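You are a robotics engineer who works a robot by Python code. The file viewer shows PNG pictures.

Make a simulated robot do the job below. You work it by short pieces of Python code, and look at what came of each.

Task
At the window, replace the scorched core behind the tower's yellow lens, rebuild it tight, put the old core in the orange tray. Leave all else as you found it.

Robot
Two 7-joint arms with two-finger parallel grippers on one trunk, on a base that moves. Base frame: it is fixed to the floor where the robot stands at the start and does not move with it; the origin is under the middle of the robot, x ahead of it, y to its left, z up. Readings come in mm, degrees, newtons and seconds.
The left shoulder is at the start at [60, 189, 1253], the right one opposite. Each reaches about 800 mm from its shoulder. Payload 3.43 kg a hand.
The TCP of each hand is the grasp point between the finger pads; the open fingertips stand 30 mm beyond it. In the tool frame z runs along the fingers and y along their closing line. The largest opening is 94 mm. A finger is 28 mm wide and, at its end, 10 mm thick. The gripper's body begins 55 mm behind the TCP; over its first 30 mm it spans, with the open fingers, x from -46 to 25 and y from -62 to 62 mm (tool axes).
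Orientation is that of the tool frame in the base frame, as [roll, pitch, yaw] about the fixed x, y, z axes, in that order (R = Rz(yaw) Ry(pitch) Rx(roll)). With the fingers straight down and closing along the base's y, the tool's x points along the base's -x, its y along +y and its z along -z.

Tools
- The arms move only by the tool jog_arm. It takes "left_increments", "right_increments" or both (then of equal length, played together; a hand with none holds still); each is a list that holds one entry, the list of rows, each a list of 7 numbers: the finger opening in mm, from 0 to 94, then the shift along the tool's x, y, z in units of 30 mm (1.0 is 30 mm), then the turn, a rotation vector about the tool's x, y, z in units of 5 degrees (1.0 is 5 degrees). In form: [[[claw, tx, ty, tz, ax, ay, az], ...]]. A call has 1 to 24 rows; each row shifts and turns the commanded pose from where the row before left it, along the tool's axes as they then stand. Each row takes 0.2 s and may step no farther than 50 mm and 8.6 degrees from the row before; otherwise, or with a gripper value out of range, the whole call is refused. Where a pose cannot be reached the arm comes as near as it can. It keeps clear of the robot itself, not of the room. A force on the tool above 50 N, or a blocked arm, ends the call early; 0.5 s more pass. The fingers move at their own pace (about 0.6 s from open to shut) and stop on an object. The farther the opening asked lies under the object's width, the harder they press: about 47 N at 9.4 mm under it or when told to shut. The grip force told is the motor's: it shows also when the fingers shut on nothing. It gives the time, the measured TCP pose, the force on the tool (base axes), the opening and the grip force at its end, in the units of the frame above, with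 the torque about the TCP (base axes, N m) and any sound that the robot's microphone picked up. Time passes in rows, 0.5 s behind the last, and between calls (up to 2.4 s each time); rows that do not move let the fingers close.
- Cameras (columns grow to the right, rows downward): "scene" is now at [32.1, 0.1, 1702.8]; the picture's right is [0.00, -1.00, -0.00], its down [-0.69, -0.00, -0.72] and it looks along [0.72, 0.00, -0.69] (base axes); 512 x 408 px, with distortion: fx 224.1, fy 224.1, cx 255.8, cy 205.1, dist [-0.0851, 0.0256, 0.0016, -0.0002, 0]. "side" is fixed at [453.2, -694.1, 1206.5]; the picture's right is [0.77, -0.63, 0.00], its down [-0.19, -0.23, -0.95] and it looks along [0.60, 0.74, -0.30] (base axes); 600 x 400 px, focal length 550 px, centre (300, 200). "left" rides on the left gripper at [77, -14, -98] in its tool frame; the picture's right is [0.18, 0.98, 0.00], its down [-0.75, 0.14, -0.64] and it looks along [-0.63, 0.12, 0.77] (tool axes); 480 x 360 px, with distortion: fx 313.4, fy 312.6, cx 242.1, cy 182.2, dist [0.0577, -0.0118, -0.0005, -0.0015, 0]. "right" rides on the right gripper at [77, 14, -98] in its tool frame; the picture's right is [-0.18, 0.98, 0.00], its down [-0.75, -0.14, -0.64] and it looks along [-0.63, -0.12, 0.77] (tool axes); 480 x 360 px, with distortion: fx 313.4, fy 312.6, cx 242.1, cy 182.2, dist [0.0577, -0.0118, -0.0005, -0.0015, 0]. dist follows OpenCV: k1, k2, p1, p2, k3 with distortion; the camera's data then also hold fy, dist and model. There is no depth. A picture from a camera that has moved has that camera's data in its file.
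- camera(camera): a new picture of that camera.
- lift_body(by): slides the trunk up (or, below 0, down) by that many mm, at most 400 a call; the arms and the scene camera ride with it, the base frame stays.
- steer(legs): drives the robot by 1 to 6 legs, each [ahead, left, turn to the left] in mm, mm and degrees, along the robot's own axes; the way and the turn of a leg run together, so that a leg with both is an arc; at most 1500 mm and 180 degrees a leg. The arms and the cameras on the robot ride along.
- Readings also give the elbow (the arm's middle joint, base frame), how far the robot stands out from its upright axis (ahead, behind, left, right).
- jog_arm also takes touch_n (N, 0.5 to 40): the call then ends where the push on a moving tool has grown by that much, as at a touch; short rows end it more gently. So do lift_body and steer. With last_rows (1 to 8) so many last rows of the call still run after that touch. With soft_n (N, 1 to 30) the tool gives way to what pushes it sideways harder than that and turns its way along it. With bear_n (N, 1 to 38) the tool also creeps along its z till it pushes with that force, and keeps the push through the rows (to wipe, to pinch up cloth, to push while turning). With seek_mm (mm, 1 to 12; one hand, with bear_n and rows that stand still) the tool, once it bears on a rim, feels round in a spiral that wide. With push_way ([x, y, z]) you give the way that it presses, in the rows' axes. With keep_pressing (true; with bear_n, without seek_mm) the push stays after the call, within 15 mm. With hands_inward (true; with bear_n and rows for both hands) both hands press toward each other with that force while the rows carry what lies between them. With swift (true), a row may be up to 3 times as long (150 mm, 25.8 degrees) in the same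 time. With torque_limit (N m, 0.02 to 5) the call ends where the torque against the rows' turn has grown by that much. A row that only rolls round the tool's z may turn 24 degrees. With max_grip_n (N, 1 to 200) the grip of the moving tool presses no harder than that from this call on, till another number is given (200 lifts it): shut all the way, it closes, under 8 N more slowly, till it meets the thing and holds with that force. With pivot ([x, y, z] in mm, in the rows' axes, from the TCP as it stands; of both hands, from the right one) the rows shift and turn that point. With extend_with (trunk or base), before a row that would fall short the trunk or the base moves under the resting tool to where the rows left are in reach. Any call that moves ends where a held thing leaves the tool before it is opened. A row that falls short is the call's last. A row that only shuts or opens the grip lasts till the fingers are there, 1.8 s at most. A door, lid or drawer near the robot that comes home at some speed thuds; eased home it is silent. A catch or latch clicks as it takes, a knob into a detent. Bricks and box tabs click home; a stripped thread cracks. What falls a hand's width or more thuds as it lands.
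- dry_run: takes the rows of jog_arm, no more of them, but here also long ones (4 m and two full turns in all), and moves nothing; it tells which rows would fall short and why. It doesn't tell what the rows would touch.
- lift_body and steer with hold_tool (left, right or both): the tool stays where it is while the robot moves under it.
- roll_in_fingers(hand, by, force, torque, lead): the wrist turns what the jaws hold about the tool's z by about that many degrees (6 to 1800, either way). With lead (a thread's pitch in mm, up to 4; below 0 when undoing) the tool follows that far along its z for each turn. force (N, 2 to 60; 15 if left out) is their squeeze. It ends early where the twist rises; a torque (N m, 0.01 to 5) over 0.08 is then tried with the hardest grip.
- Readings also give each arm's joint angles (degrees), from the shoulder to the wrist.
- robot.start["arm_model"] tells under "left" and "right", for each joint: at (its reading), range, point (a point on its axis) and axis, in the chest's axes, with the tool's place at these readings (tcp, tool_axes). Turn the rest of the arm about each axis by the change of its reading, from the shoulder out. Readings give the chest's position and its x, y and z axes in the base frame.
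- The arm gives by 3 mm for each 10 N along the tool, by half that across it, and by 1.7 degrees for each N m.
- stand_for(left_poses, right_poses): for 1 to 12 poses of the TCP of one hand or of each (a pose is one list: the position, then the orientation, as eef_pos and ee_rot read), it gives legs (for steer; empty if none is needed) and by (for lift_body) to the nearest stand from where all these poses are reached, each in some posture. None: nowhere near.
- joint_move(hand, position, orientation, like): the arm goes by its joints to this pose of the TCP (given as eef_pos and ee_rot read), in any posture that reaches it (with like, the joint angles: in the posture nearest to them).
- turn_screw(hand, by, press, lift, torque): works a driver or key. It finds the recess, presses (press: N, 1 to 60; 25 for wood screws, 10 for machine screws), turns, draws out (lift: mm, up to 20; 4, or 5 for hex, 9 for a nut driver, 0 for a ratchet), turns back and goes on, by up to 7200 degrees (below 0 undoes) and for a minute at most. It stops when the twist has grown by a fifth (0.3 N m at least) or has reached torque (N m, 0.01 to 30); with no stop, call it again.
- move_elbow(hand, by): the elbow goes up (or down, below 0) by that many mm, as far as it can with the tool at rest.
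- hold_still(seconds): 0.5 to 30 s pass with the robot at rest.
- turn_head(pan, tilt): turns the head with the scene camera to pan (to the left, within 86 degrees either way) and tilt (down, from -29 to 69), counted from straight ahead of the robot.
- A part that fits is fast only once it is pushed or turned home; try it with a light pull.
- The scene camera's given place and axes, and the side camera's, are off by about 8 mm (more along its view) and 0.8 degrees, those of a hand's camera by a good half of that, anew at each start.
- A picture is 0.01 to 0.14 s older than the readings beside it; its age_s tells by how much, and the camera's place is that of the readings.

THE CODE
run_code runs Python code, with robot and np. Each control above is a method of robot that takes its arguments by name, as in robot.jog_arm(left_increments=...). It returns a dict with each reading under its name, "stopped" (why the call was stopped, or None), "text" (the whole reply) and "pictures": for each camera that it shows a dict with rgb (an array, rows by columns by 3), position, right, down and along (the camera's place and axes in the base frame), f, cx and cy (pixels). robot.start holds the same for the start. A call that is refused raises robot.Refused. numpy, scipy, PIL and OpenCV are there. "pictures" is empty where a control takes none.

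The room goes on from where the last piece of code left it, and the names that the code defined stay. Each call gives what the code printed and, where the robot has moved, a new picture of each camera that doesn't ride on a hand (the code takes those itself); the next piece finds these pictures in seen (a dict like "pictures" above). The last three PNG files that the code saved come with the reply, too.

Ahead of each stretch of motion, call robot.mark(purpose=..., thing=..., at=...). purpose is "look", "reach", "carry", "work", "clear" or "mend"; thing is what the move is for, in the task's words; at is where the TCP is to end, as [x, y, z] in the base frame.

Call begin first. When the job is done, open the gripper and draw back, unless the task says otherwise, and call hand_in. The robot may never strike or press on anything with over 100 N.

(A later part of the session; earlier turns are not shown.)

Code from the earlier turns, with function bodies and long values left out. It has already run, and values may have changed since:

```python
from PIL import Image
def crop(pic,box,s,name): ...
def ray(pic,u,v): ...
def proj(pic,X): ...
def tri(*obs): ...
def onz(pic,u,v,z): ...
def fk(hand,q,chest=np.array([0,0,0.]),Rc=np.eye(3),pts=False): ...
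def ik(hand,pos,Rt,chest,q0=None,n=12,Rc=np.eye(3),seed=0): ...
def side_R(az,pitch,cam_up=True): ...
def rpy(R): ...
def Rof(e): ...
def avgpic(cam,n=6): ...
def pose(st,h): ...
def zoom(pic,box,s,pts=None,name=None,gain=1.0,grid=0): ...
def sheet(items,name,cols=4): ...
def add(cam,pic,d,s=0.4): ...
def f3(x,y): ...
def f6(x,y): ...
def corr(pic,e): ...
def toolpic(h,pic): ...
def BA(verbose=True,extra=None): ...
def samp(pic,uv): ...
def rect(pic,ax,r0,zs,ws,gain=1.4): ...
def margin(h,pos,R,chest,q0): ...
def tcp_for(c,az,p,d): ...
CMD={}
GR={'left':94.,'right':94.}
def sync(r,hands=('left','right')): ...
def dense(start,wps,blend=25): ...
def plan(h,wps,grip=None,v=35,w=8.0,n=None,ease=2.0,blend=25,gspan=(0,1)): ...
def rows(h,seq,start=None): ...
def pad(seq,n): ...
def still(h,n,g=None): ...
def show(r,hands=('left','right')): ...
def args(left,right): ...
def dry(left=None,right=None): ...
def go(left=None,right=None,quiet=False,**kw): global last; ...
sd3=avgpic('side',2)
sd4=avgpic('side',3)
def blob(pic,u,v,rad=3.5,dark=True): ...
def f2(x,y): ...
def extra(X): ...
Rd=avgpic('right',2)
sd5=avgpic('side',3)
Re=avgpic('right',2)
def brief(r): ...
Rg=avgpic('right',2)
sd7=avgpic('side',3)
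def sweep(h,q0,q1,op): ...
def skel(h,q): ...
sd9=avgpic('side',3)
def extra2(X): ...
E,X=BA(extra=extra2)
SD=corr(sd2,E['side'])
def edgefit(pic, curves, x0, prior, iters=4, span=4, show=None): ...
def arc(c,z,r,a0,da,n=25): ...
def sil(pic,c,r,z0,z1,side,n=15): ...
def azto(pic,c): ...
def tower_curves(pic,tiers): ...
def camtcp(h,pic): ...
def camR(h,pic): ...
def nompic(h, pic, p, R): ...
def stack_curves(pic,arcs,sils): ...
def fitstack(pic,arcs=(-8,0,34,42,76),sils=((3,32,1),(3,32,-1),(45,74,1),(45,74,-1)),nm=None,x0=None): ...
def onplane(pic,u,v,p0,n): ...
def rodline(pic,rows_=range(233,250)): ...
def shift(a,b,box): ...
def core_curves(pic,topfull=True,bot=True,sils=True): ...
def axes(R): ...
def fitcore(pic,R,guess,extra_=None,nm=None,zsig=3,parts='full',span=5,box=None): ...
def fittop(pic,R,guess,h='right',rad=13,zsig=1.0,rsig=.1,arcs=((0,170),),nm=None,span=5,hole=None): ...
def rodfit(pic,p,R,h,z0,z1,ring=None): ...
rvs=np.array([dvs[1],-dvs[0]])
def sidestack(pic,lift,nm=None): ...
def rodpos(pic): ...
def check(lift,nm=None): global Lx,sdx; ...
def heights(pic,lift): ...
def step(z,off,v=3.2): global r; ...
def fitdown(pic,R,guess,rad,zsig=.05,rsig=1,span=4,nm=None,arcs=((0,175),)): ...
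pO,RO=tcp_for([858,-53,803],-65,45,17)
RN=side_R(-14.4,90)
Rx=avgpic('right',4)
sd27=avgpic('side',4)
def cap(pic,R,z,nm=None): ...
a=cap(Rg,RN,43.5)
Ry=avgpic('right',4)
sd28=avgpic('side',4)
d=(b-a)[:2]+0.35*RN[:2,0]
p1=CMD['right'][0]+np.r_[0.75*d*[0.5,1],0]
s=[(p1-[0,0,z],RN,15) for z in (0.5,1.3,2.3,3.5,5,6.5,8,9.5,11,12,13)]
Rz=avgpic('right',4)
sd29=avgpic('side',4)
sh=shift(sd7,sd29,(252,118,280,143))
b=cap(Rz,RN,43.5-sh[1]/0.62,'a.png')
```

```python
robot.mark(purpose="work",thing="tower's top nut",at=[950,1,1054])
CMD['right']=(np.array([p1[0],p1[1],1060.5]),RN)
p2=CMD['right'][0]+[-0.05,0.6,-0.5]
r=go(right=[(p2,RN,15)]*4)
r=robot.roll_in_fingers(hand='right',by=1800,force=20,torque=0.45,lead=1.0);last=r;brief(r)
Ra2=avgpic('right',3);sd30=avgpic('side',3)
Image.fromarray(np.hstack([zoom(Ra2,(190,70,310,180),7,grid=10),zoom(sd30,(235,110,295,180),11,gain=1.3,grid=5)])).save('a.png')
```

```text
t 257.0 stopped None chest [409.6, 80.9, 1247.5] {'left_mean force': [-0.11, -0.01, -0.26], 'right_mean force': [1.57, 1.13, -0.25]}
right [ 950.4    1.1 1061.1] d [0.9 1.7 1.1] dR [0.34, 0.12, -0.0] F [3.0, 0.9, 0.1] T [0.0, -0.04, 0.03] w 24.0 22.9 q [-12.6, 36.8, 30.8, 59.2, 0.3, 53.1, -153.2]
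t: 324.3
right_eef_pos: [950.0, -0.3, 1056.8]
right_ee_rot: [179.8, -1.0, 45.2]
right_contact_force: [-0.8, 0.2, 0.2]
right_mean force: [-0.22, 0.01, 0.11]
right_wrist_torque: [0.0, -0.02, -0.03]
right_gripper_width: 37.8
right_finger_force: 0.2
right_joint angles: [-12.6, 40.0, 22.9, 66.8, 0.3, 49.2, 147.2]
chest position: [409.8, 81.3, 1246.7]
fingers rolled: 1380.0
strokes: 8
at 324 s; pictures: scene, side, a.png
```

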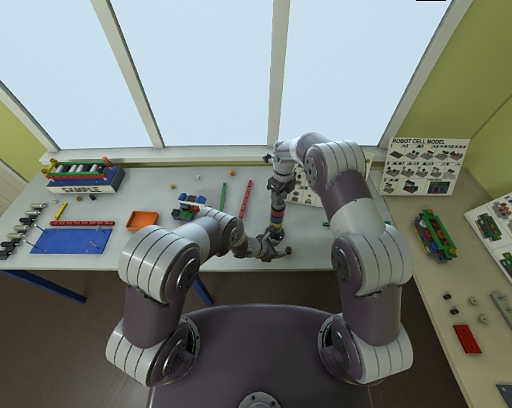

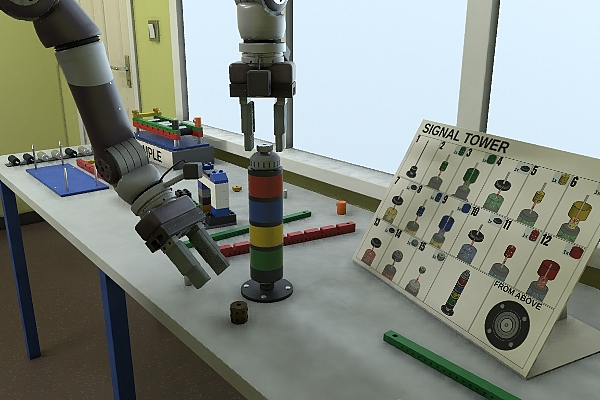

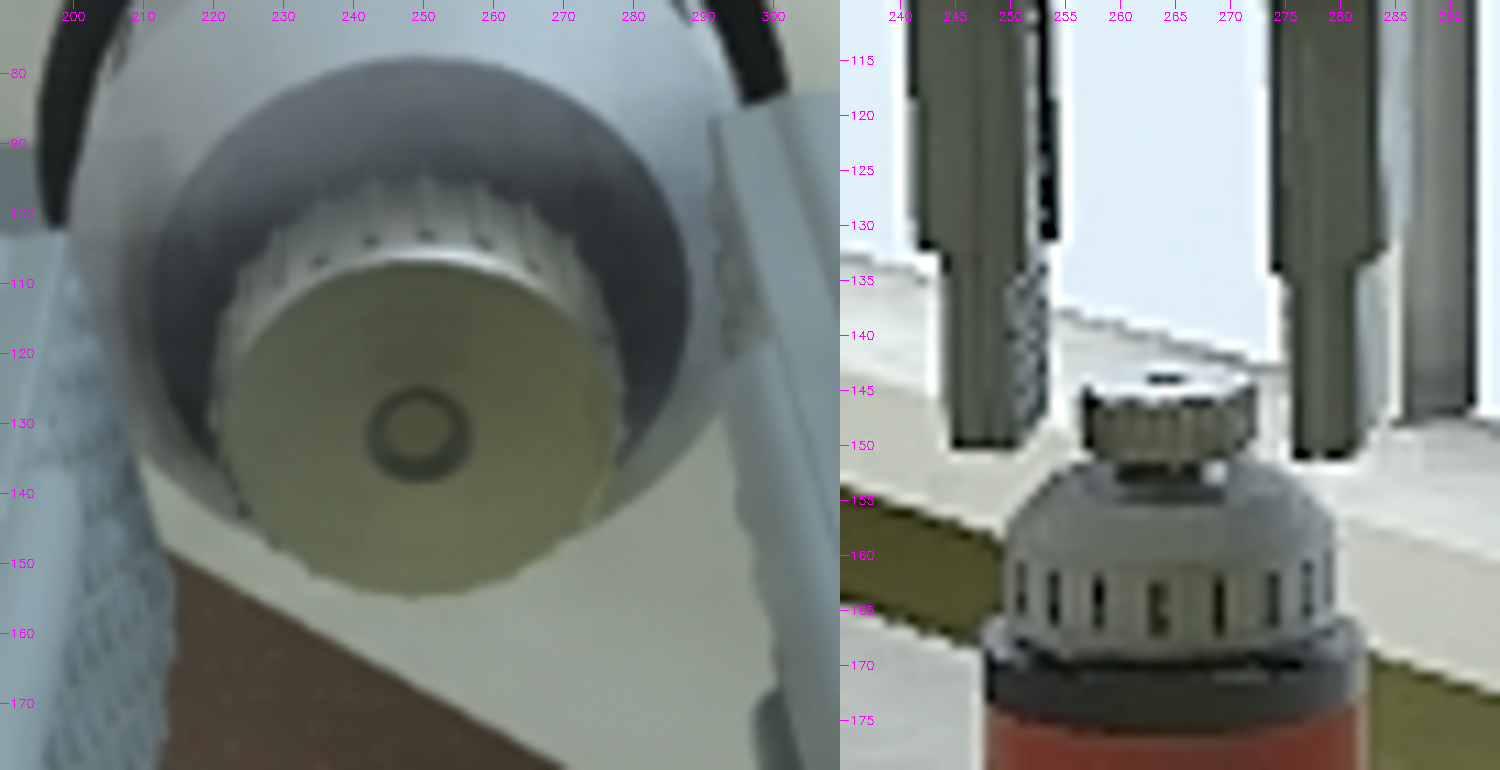

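```python
r=robot.roll_in_fingers(hand='right',by=900,force=20,torque=0.45,lead=1.0);last=r;brief(r)
Ra3=avgpic('right',3);sd31=avgpic('side',4)
Image.fromarray(np.hstack([zoom(Ra3,(190,70,310,180),7,grid=10),zoom(sd31,(235,110,295,180),11,gain=1.3,grid=5)])).save('a.png')
Image.fromarray(np.hstack([zoom(Rd,(190,70,310,180),7,grid=10),zoom(sd5,(235,110,295,180),11,gain=1.3,grid=5)])).save('b.png')
```

```text
t: 395.1
right_eef_pos: [950.0, -0.5, 1056.6]
right_ee_rot: [179.9, -0.4, 174.9]
right_contact_force: [0.4, 0.6, 0.8]
right_mean force: [-0.01, 0.28, -0.09]
right_wrist_torque: [-0.02, -0.01, 0.01]
right_gripper_width: 37.4
right_finger_force: 0.1
right_joint angles: [-12.6, 41.6, 21.5, 66.0, 0.3, 51.1, 17.6]
chest position: [409.8, 81.3, 1246.7]
fingers rolled: 580.0
strokes: 9
stopped: the twist at the wrist rose to the torque asked for
at 395 s; pictures: scene, side, a.png, b.png
```

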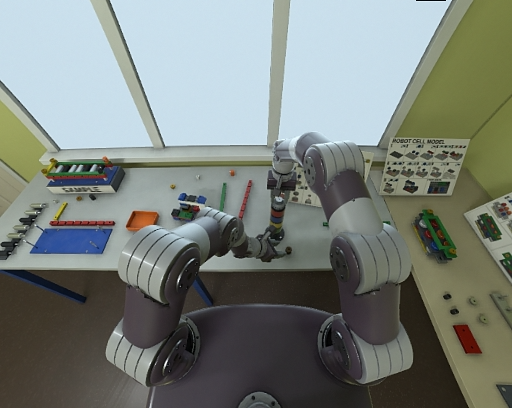

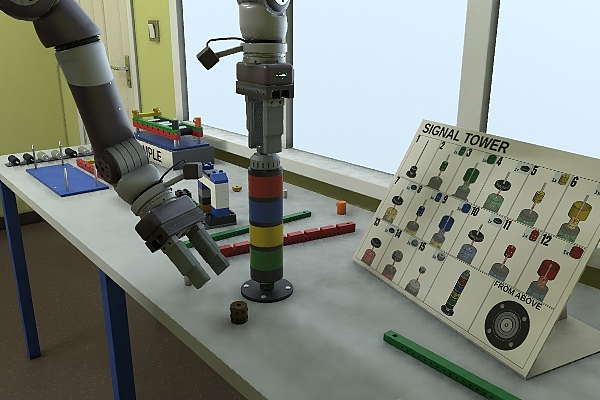

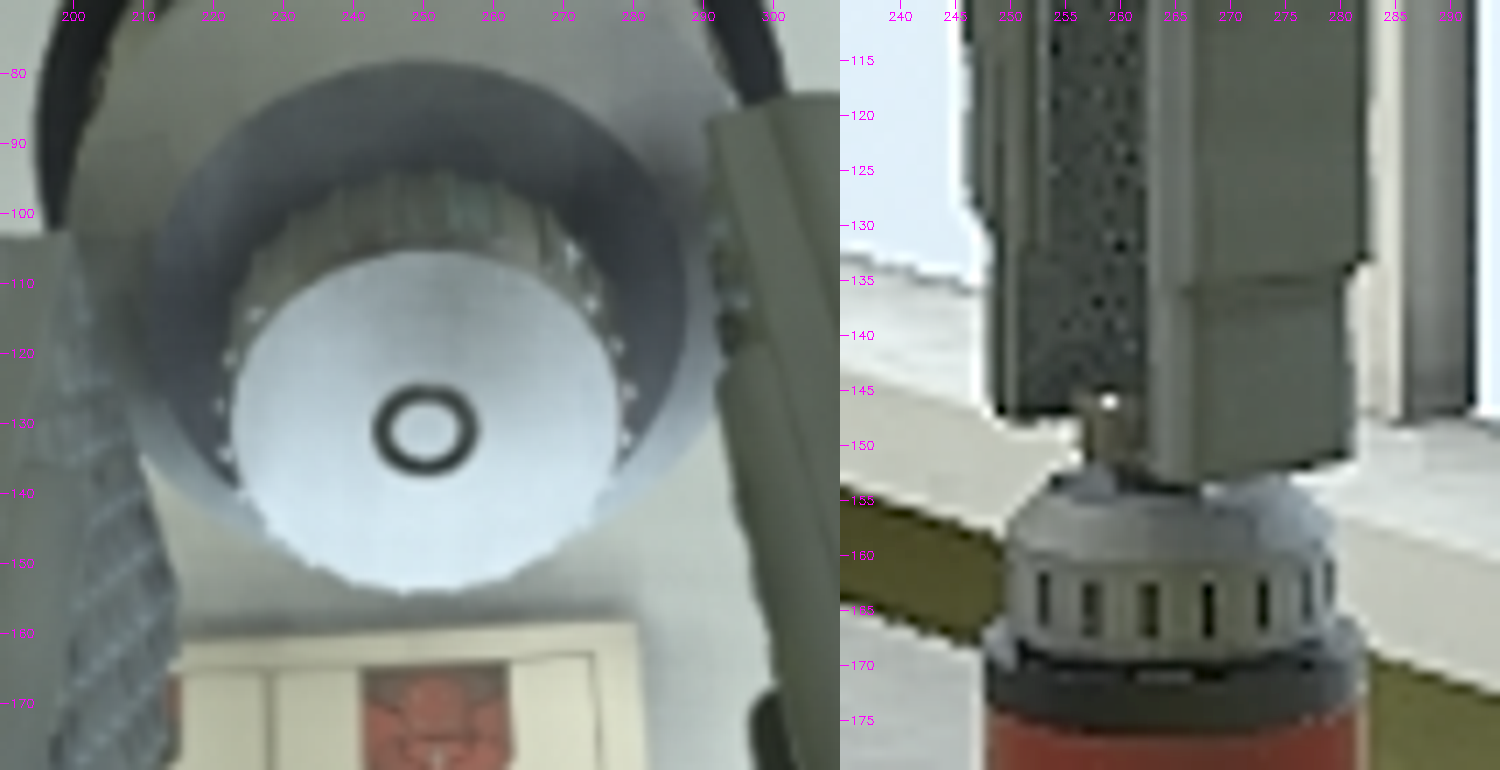

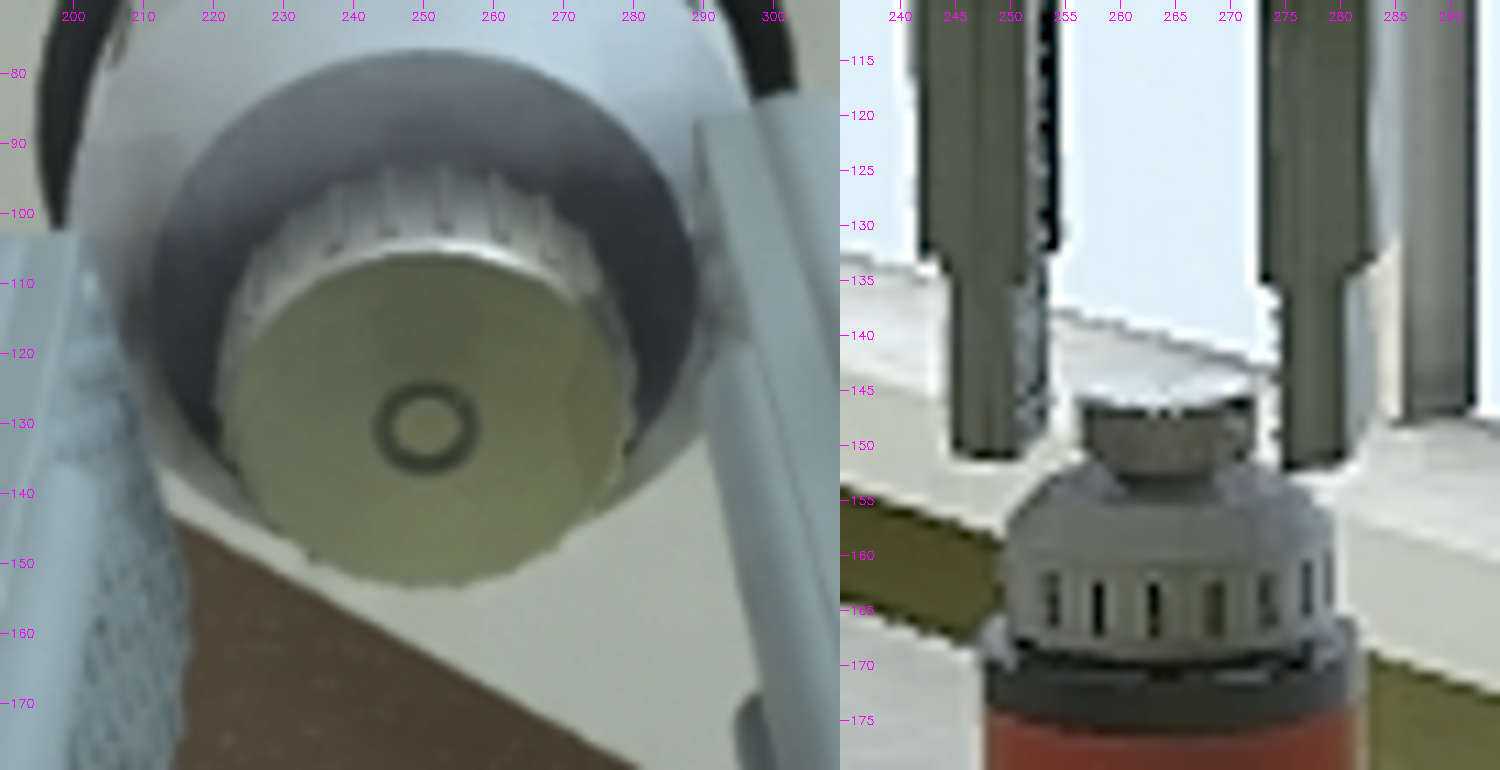

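```python
Lt=avgpic('left',3);Ao,Yo=axes(RO)
g=np.array([858,-53,807])-CMD['left'][0]
x=fittop(Lt,RO,g,h='left',rad=12.8,zsig=.5,rsig=.3,span=6,nm='a.png');print(x[:3]+CMD['left'][0])
pO=CMD['left'][0]+x[:3]-12*Ao;pO[2]=817;print(pO)
sync(last,['right']);GR['right']=38
p0,R0=CMD['right'];Rrest=side_R(180,90)
sr=plan('right',[(p0+[0,0,24],R0,8),([860,-60,1092],Rrest,40),([790,-130,1105],Rrest)],grip=94,v=24,ease=2.5,gspan=(.3,1))
sl=still('left',len(sr)-8)+plan('left',[(pO,RO)],grip=40,n=8,ease=2.5)
print(np.array([x[0] for x in sr]).T);dry(sl,sr)
```

```text
ahead 63.39 lateral 0.30 top -57.48 r 13.37 0.33 35 [246.51, 79.38]
[858.5 -54.8 807. ]
[853.4 -43.9 817. ]
[[ 950.   949.9  935.4  917.4  899.5  881.7  864.5  848.1  832.5  817.3  802.1  793.   790. ]
 [  -0.5   -0.5  -10.2  -22.   -33.9  -46.   -58.9  -72.8  -87.5 -102.7 -117.9 -127.  -130. ]
 [1060.9 1073.9 1082.5 1084.7 1087.  1089.3 1091.8 1094.4 1097.1 1099.9 1102.7 1104.4 1105. ]]
13 13 every row is in reach
at 395 s; pictures: scene, side, a.png
```

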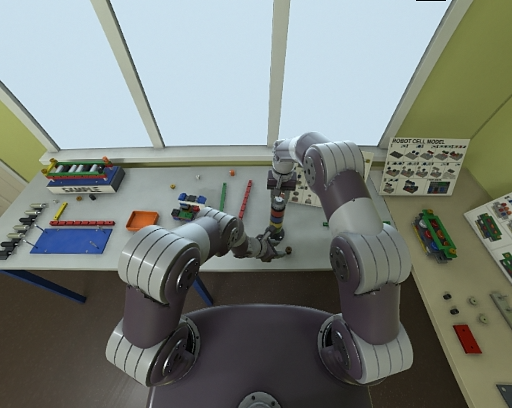

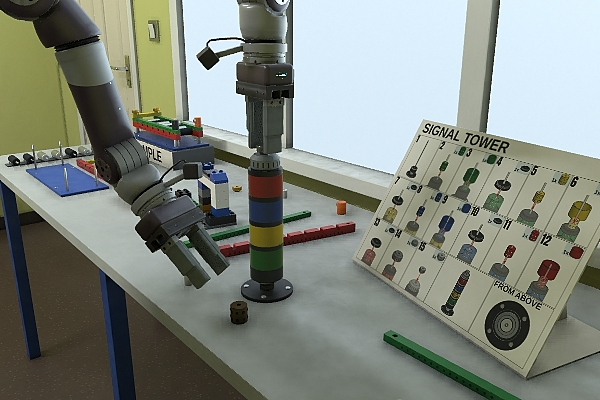

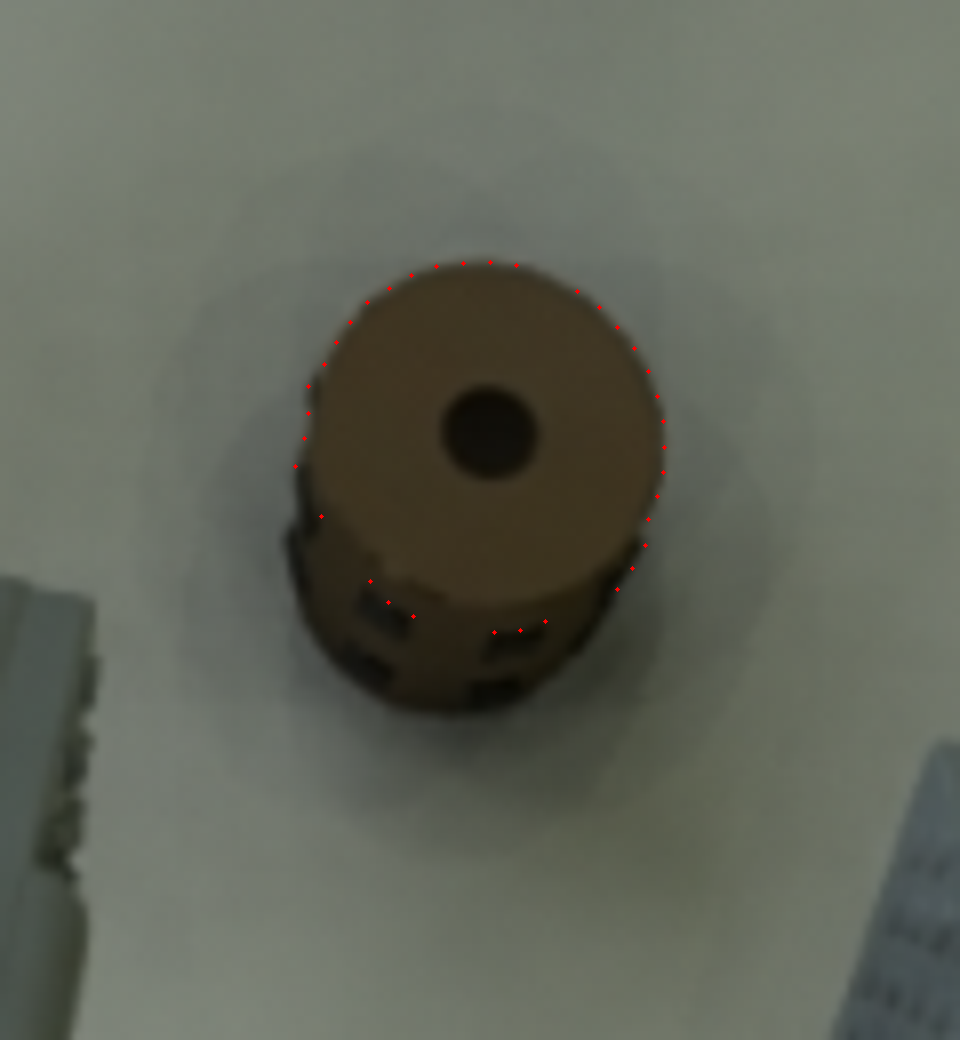

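```python
pO=pO+0.8*Ao
robot.mark(purpose="reach",thing="old scorched core",at=pO.round().tolist())
sl=still('left',len(sr)-8)+plan('left',[(pO,RO)],grip=40,n=8,ease=2.5)
r=go(sl,sr)
Lu=avgpic('left',3);sd32=avgpic('side',5)
x=fittop(Lu,RO,12*Ao+[0,0,-10],h='left',rad=3.5,zsig=.1,rsig=.3,span=6,nm='a.png')
print('nut vs start',shift(sd3,sd32,(254,140,274,156)),shift(sd4,sd32,(254,140,274,156)))
Image.fromarray(np.hstack([zoom(sd4,(240,135,290,205),14,gain=1.3,grid=5),zoom(sd32,(240,135,290,205),14,gain=1.3,grid=5)])).save('b.png')
```

```text
t 398.0 stopped None chest [408.4, 80.2, 1246.1] {}
left [852.3 -45.2 817.7] d [-1.5 -0.5  0.7] dR [-0.09, -0.04, 0.2] F [-1.1, -0.2, -0.6] T [0.0, 0.0, -0.01] w 39.7 0.1 q [-29.4, 60.0, 64.4, 36.4, -52.4, -31.0, -158.6]
right [ 789.1 -132.2 1105.1] d [-0.9 -2.2  0.1] dR [0.1, -0.2, -0.4] F [-0.1, 0.1, 0.1] T [-0.01, 0.0, 0.02] w 93.4 0.1 q [4.0, 3.4, 34.4, 106.3, 0.1, 35.6, -3.8]
numpy/_core/fromnumeric.py:3860: RuntimeWarning: Mean of empty slice.
  return _methods._mean(a, axis=axis, dtype=dtype,
numpy/_core/_methods.py:144: RuntimeWarning: invalid value encountered in scalar divide
  ret = ret.dtype.type(ret / rcount)
ahead 12.00 lateral -0.00 top -10.00 r 3.50 nan 0 [246.09, 152.13]
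nut vs start [0.44, 0.19] [0.46, 0.15]
at 398 s; pictures: scene, side, a.png, b.png
```

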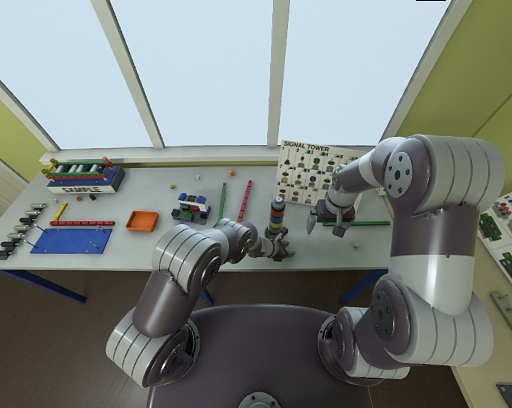

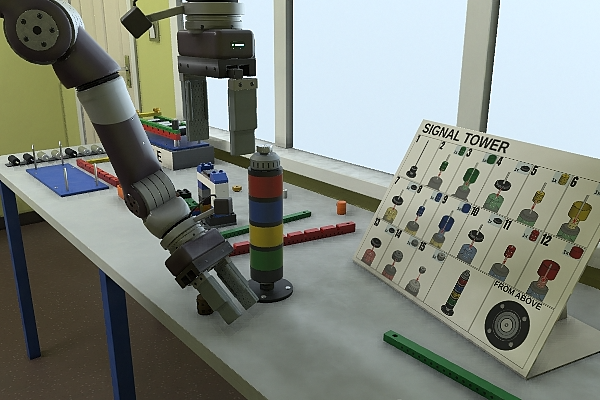

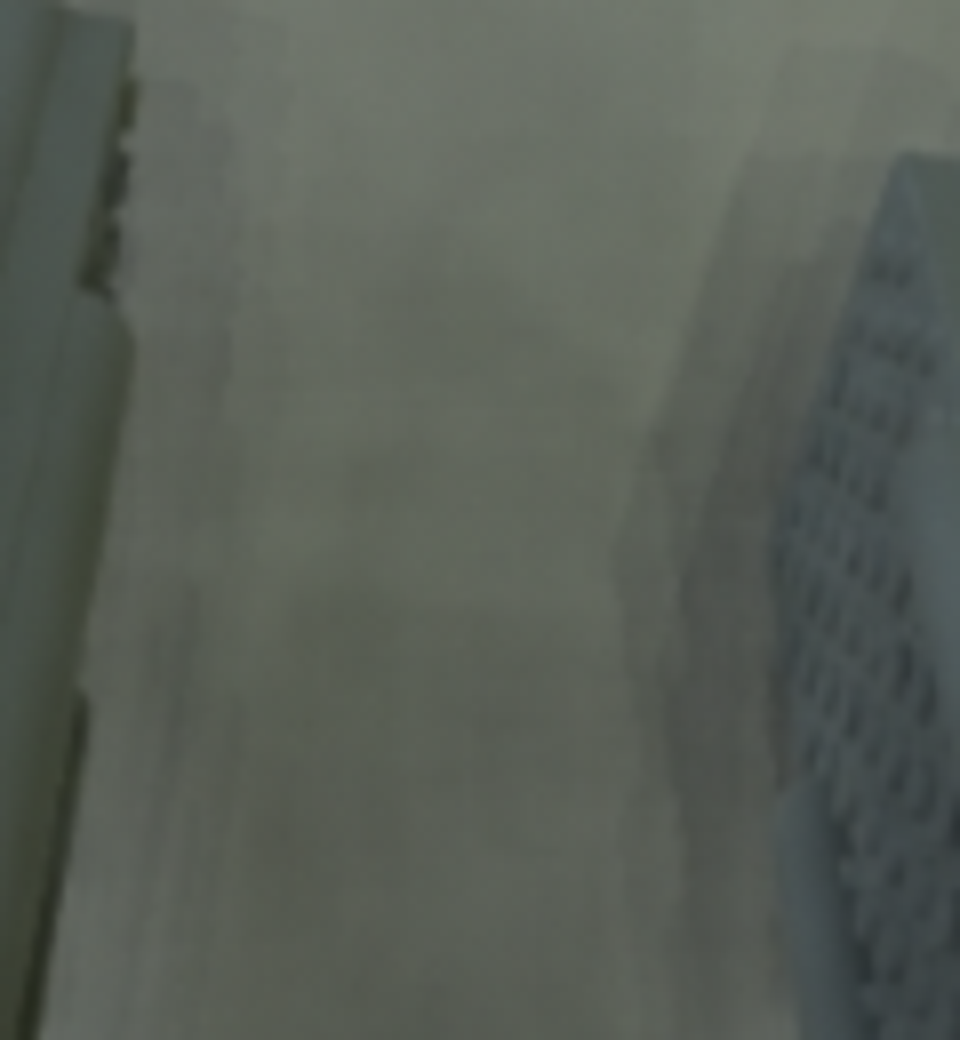

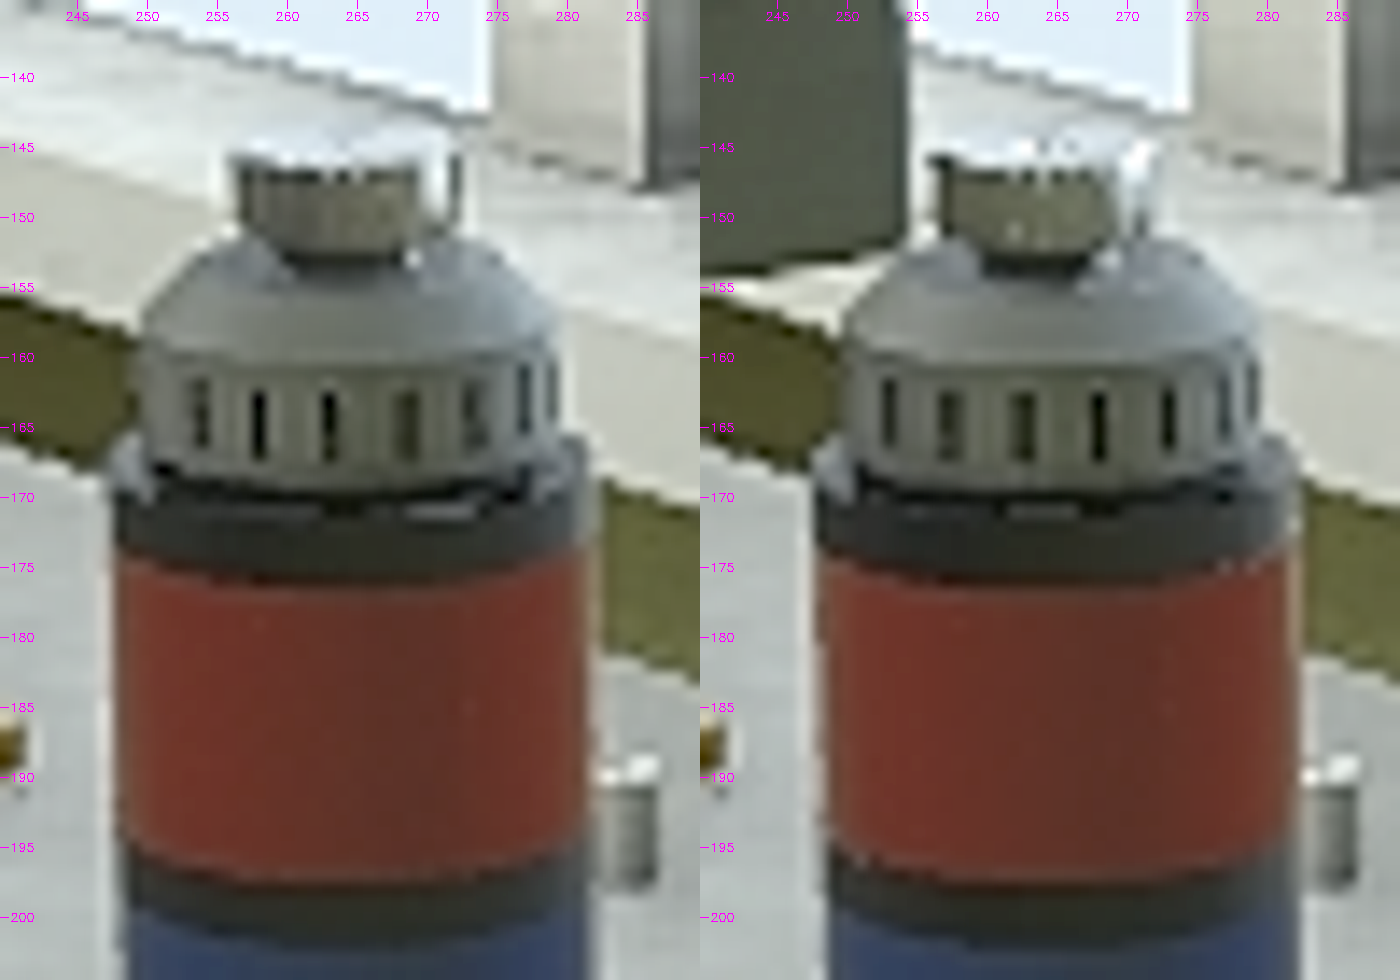

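```python
print(r['text'])
sd33=avgpic('side',4);Lv=avgpic('left',3);sc6=avgpic('scene',3);Rr2=avgpic('right',3)
Image.fromarray(np.hstack([zoom(sd31,(165,240,265,340),7,gain=1.5,grid=10),zoom(sd33,(165,240,265,340),7,gain=1.5,grid=10)])).save('a.png')
Image.fromarray(np.hstack([zoom(Lv,(0,0,480,360),2,gain=1.4),zoom(Rr2,(0,0,480,360),2,gain=1.2)])).save('b.png')
zoom(sc6,(230,200,320,280),10,None,'c.png',gain=1.3,grid=10);
print(np.array([x[0] for x in sl]).T,[x[2] for x in sl])
```

```text
t: 398.0
left_eef_pos: [852.3, -45.2, 817.7]
left_ee_rot: [-180.0, -45.1, -64.8]
left_contact_force: [-1.1, -0.2, -0.6]
left_wrist_torque: [0.0, 0.0, -0.01]
left_gripper_width: 39.7
left_finger_force: 0.1
left_joint angles: [-29.4, 60.0, 64.4, 36.4, -52.4, -31.0, -158.6]
left_elbow: [683.6, 146.6, 1208.6]
right_eef_pos: [789.1, -132.2, 1105.1]
right_ee_rot: [179.9, 0.2, 179.6]
right_contact_force: [-0.1, 0.1, 0.1]
right_wrist_torque: [-0.01, 0.0, 0.02]
right_gripper_width: 93.4
right_finger_force: 0.1
right_joint angles: [4.0, 3.4, 34.4, 106.3, 0.1, 35.6, -3.8]
right_elbow: [599.4, -116.0, 1508.4]
left joints allow a turn about the tool's z of: [40.0, -340.0]
right joints allow a turn about the tool's z of: [170.0, -160.0]
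trunk travel left (down, up): [-818.0, 172.0]
robot x, y, heading: [409.5, 81.5, -0.3]
stands out: [487.0, 246.0, 277.0, 274.0]
chest position: [408.4, 80.2, 1246.1]
chest axes: [[1.0, -0.0016, -0.0014], [0.0016, 1.0, 0.0008], [0.0014, -0.0008, 1.0]]
head pan, tilt: [0.0, 51.9]
[[832.  832.  832.  832.  832.  832.8 835.1 839.  842.9 846.8 850.7 853.  853.8]
 [  2.8   2.8   2.8   2.8   2.8   1.1  -4.  -12.5 -21.  -29.4 -37.9 -43.  -44.7]
 [864.5 864.5 864.5 864.5 864.5 862.8 857.7 849.2 840.8 832.3 823.8 818.7 817. ]] [44, 44, 44, 44, 44, 40, 40, 40, 40, 40, 40, 40, 40]
at 398 s; pictures: a.png, b.png, c.png
```

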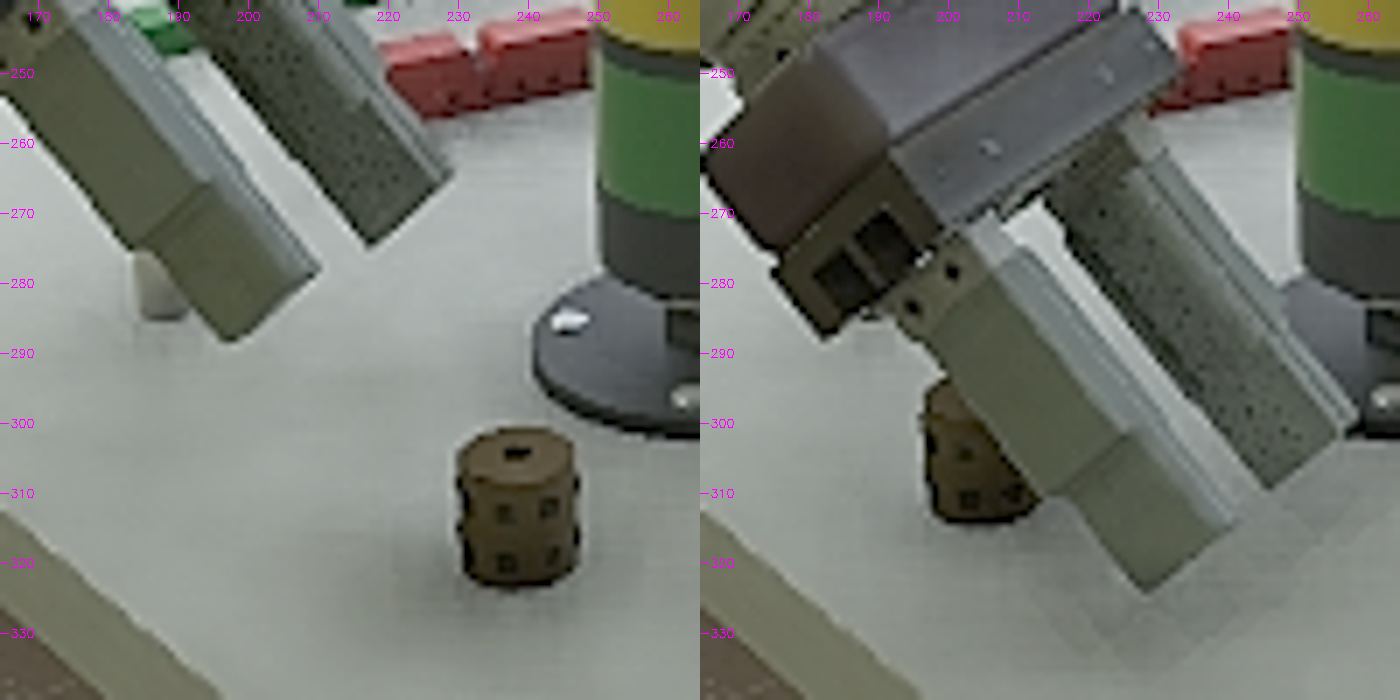

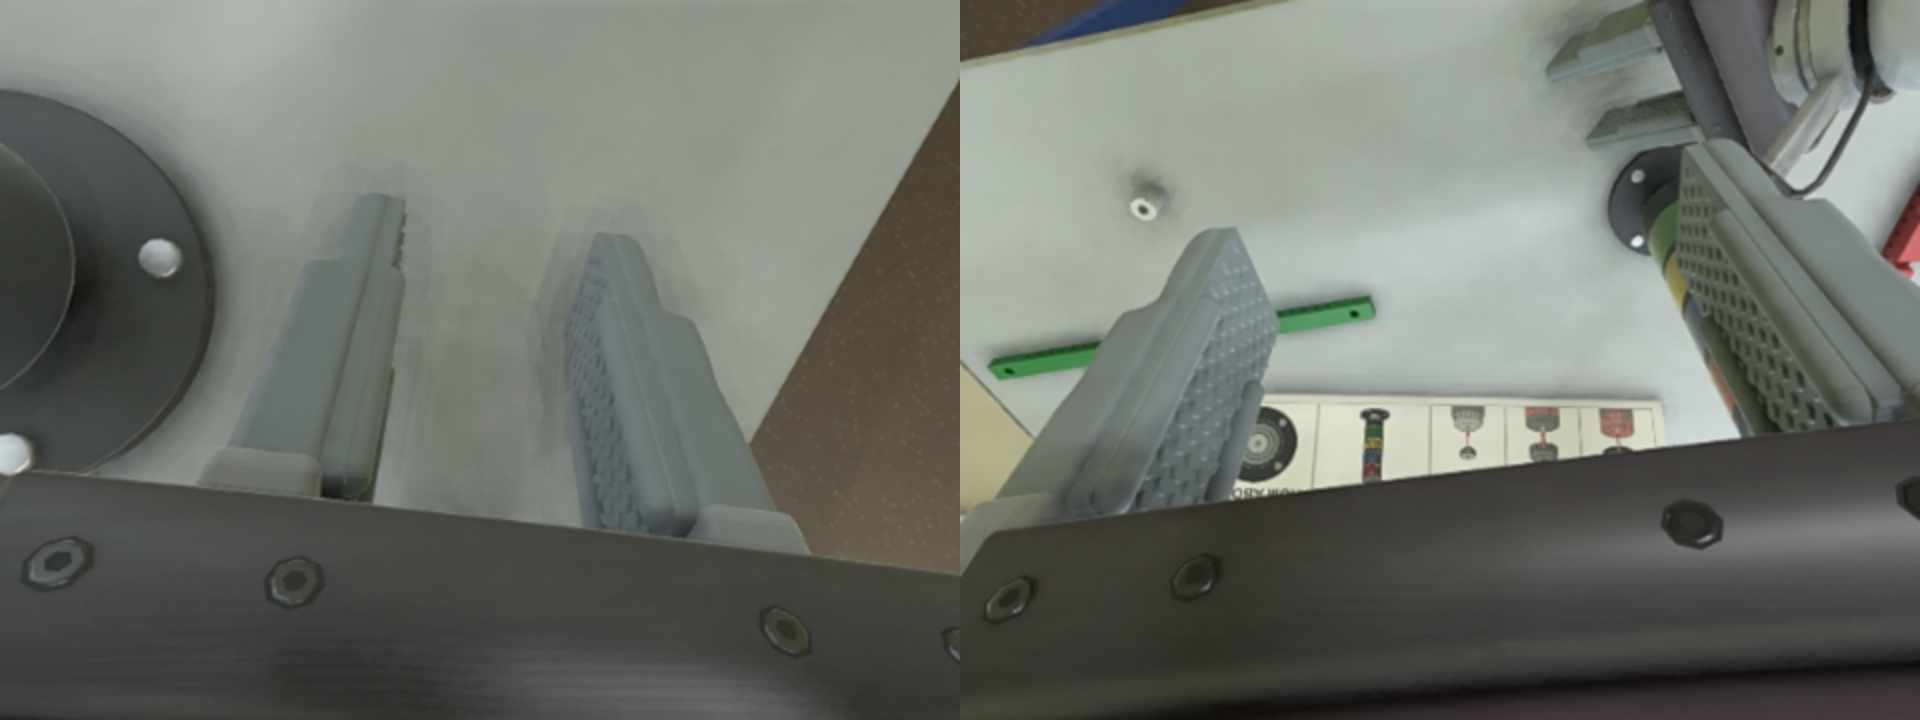

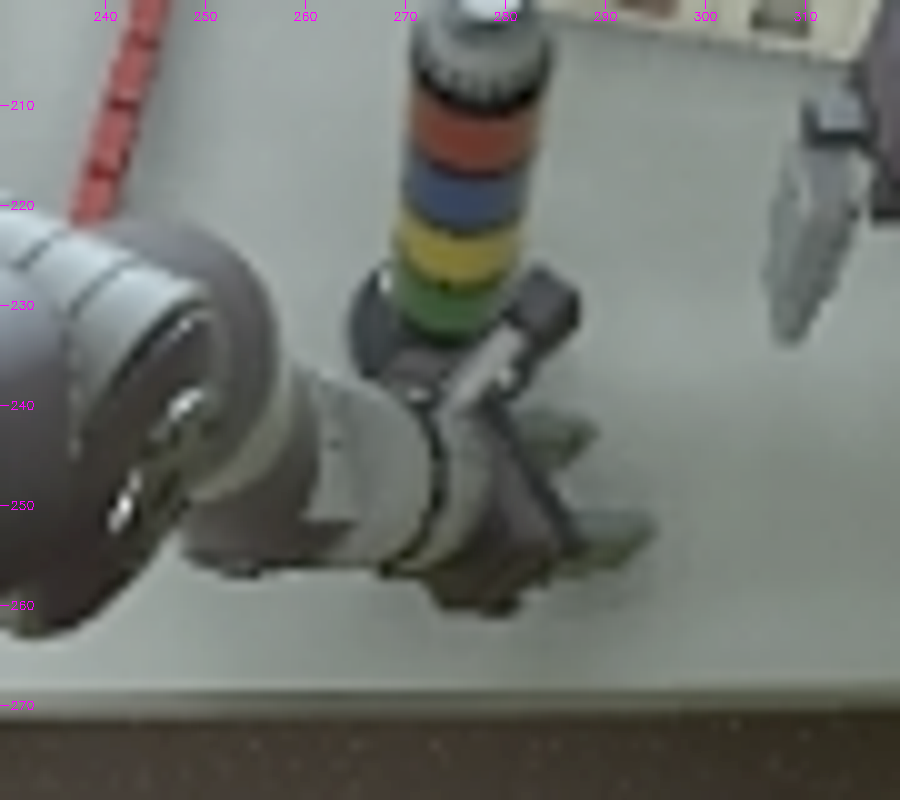

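```python
def sidecore(pic,guess,nm=None):
    q=corr(pic,E['side'])
    def cv_(x):
        c=x[:2];a0=azto(q,c);return [arc(c,781,13,a0-15,50),sil(q,c,13.2,784,803,1,12),sil(q,c,13.2,784,803,-1,12)][:2]+[sil(q,c,13.2,784,803,-1,12)]*0
    def cv2_(x):
        c=x[:2];a0=azto(q,c);ss=[sil(q,c,13.2,784,803,s_,12) for s_ in(1,-1)];ss.sort(key=lambda p:proj(q,p)[0,0]);return [arc(c,781,13,a0-15,50),ss[0]]
    x,rs,n,T=edgefit(q,cv2_,guess,[10,10],span=2.5);return x,rs,n,T
g1=onz(SD,238.5,320,781)[:2];g2=onz(SD,204.3,311,781)[:2];print(g1,g2)
a1=sidecore(sd31,g1);a2=sidecore(sd33,g2);print(a1[:3],a2[:3])
d=a2[0]-a1[0];print(d,'ahead',d@Ao[:2],'lateral',d@Yo[:2])
zoom(sd33,(185,285,225,325),18,a2[3],'a.png',gain=1.5);
print('others:',{k:shift(sd9,sd33,b) for k,b in dict(red=(300,225,358,245),green2=(382,328,470,380),orange=(333,197,350,216)).items()})
```

```text
[856.5 -55.7] [829.5   1.7]
(array([857.4, -55.4]), np.float64(0.14447247595582552), 37) (array([831.2,   1.1]), np.float64(0.08469142759432201), 37)
[-26.3  56.5] ahead -62.29501961015158 lateral -0.06239314059762716
others: {'red': [0.62, 0.64], 'green2': [-0.02, -0.11], 'orange': [6.32, 0.19]}
at 398 s; pictures: a.png
```

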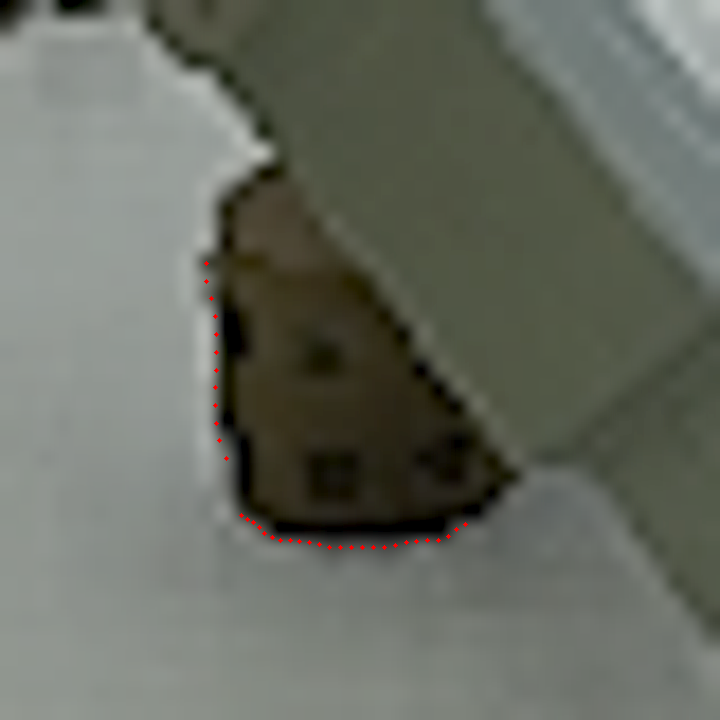

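```python
pO2=CMD['left'][0]+np.r_[d,0]
robot.mark(purpose="mend",thing="old scorched core",at=pO2.round().tolist())
s=plan('left',[(pO2,RO)],grip=48,v=12,ease=2);dry(left=s)
r=go(left=s,touch_n=4)
Lu=avgpic('left',3);sd34=avgpic('side',3)
x=fittop(Lu,RO,12*Ao+[0,0,-10],h='left',rad=3.5,zsig=.1,rsig=.3,span=6,nm='a.png')
zoom(sd34,(150,240,270,340),8,None,'b.png',gain=1.5);
```

```text
8 0 every row is in reach
t 401.0 stopped None chest [408.4, 80.5, 1246.1] {}
left [826.4  10.7 819.5] d [-1.1 -1.1  2.5] dR [-0.09, -0.04, 0.3] F [-0.5, -0.7, 0.1] T [-0.04, -0.01, -0.01] w 47.5 0.2 q [-23.0, 51.8, 75.0, 41.0, -51.9, -36.6, -166.5]
ahead 11.07 lateral -0.63 top -10.00 r 3.50 0.06 42 [244.3, 154.09]
at 401 s; pictures: scene, side, a.png, b.png
```

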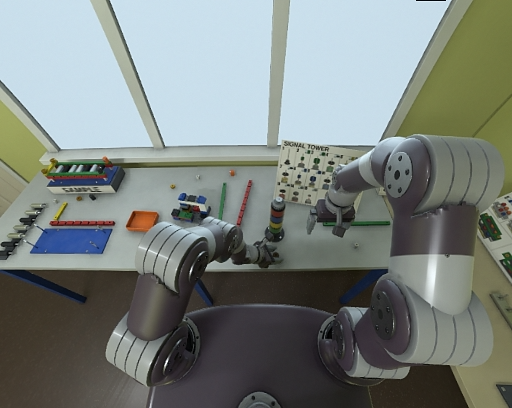

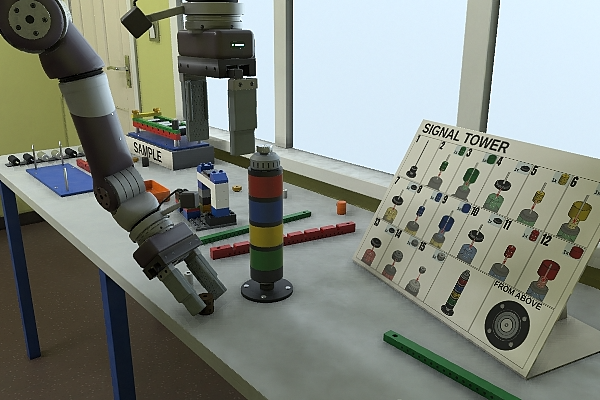

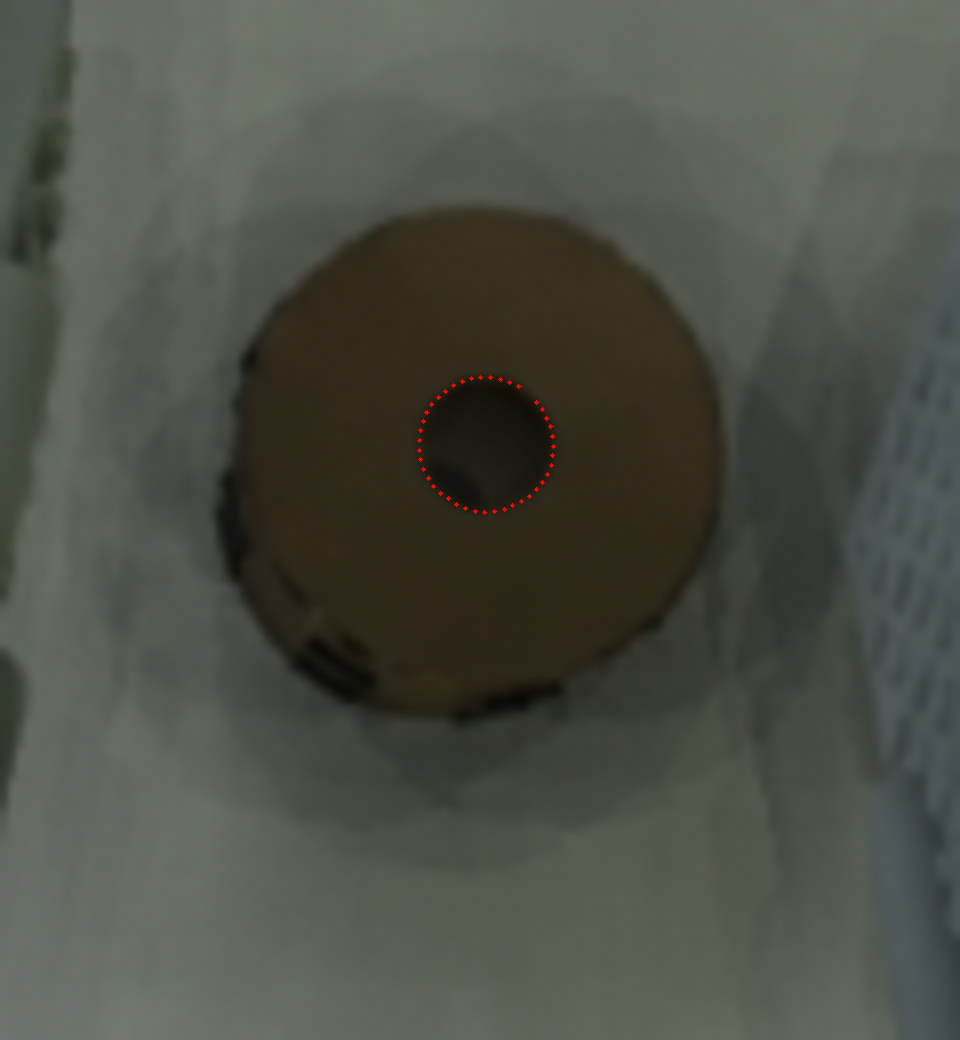

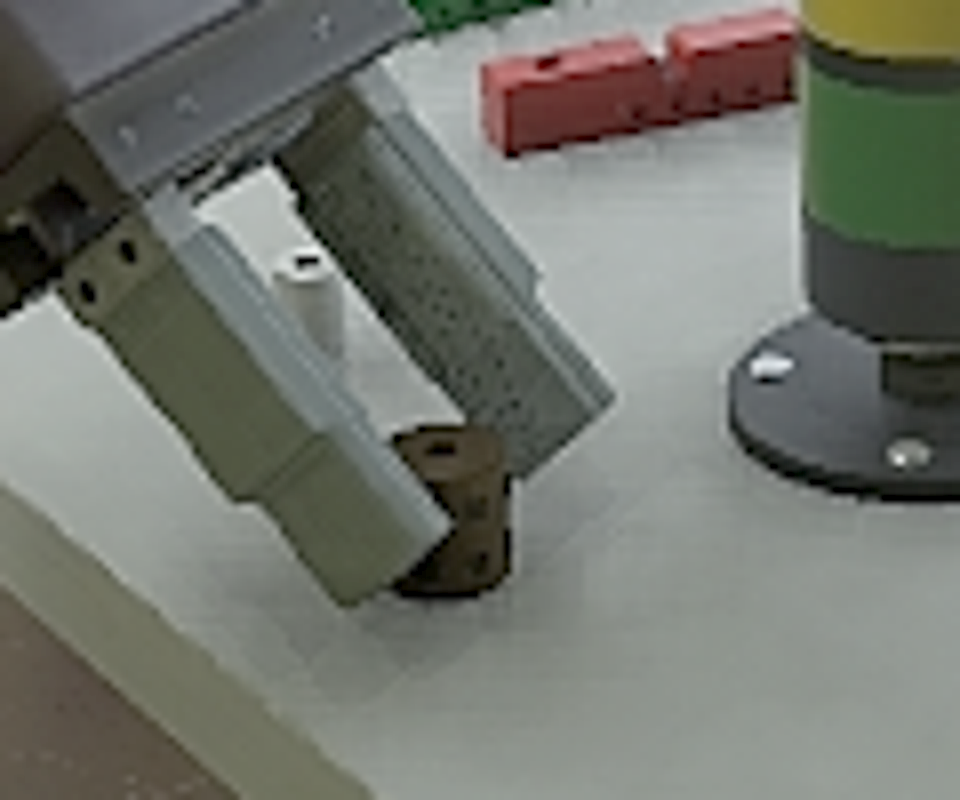

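```python
p1=CMD['left'][0]-0.6*Yo-0.8*Ao+[0,0,-1]
r=go(left=[(p1,RO,36)]+[(p1,RO,15)]*6,max_grip_n=18)
Lw=avgpic('left',3);xg=fittop(Lw,RO,12*Ao+[0,0,-10],h='left',rad=3.5,zsig=.1,rsig=.3,span=6)
ZG=CMD['left'][0][2]
if r['left_gripper_width']>22:
    robot.mark(purpose="carry",thing="old scorched core",at=[994,634,820])
    RO2=side_R(-55,45)
    s=plan('left',[(p1+[8,10,70],RO,30),([880,250,925],RO2)],v=30,ease=2.5);dry(left=s)
    r=go(left=s)
    Lx2=avgpic('left',2);fittop(Lx2,RO2,12*axes(RO2)[0]+[0,0,-10],h='left',rad=3.5,zsig=.1,rsig=.3,span=6)
    zoom(Lx2,(0,0,480,360),2,None,'a.png')
print([onz(SD,u,v,783) for u,v in ((60,196),(108,187),(66,192),(97,185),(116,187),(199,229),(236,222),(176,213))])
```

```text
t 403.7 stopped None chest [408.5, 80.4, 1246.1] {'left_mean force': [0.19, 0.22, 0.02], 'right_mean force': [0.12, -0.3, 0.08]}
left [826.   12.7 817. ] d [-1.7 -0.1  1. ] dR [0.3, 0.06, 0.27] F [-0.3, -0.1, -0.1] T [0.03, -0.01, 0.01] w 24.7 16.5 q [-23.0, 51.9, 75.0, 40.9, -51.8, -36.5, -166.6]
ahead 12.21 lateral -0.28 top -10.00 r 3.51 0.06 42 [245.48, 151.52]
13 0 every row is in reach
t 407.3 stopped None chest [409.5, 81.4, 1251.5] {}
left [878.2 249.1 924.2] d [-1.8 -0.9 -0.8] dR [-0.16, -0.11, 0.1] F [-0.3, -0.6, -0.1] T [-0.02, 0.01, 0.01] w 24.7 16.4 q [16.9, 31.8, 69.9, 62.2, -88.1, -42.3, -157.3]
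ahead 12.17 lateral -0.34 top -10.00 r 3.52 0.12 40 [245.34, 151.6]
[array([838.7, 779.7, 783. ]), array([969.3, 785.6, 783. ]), array([862.6, 807.9, 783. ]), array([952.5, 824.9, 783. ]), array([986.7, 771.8, 783. ]), array([1002.9,  330.8,  783. ]), array([1091.8,  318.6,  783. ]), array([1013.8,  462.6,  783. ])]
at 407 s; pictures: scene, side, a.png
```

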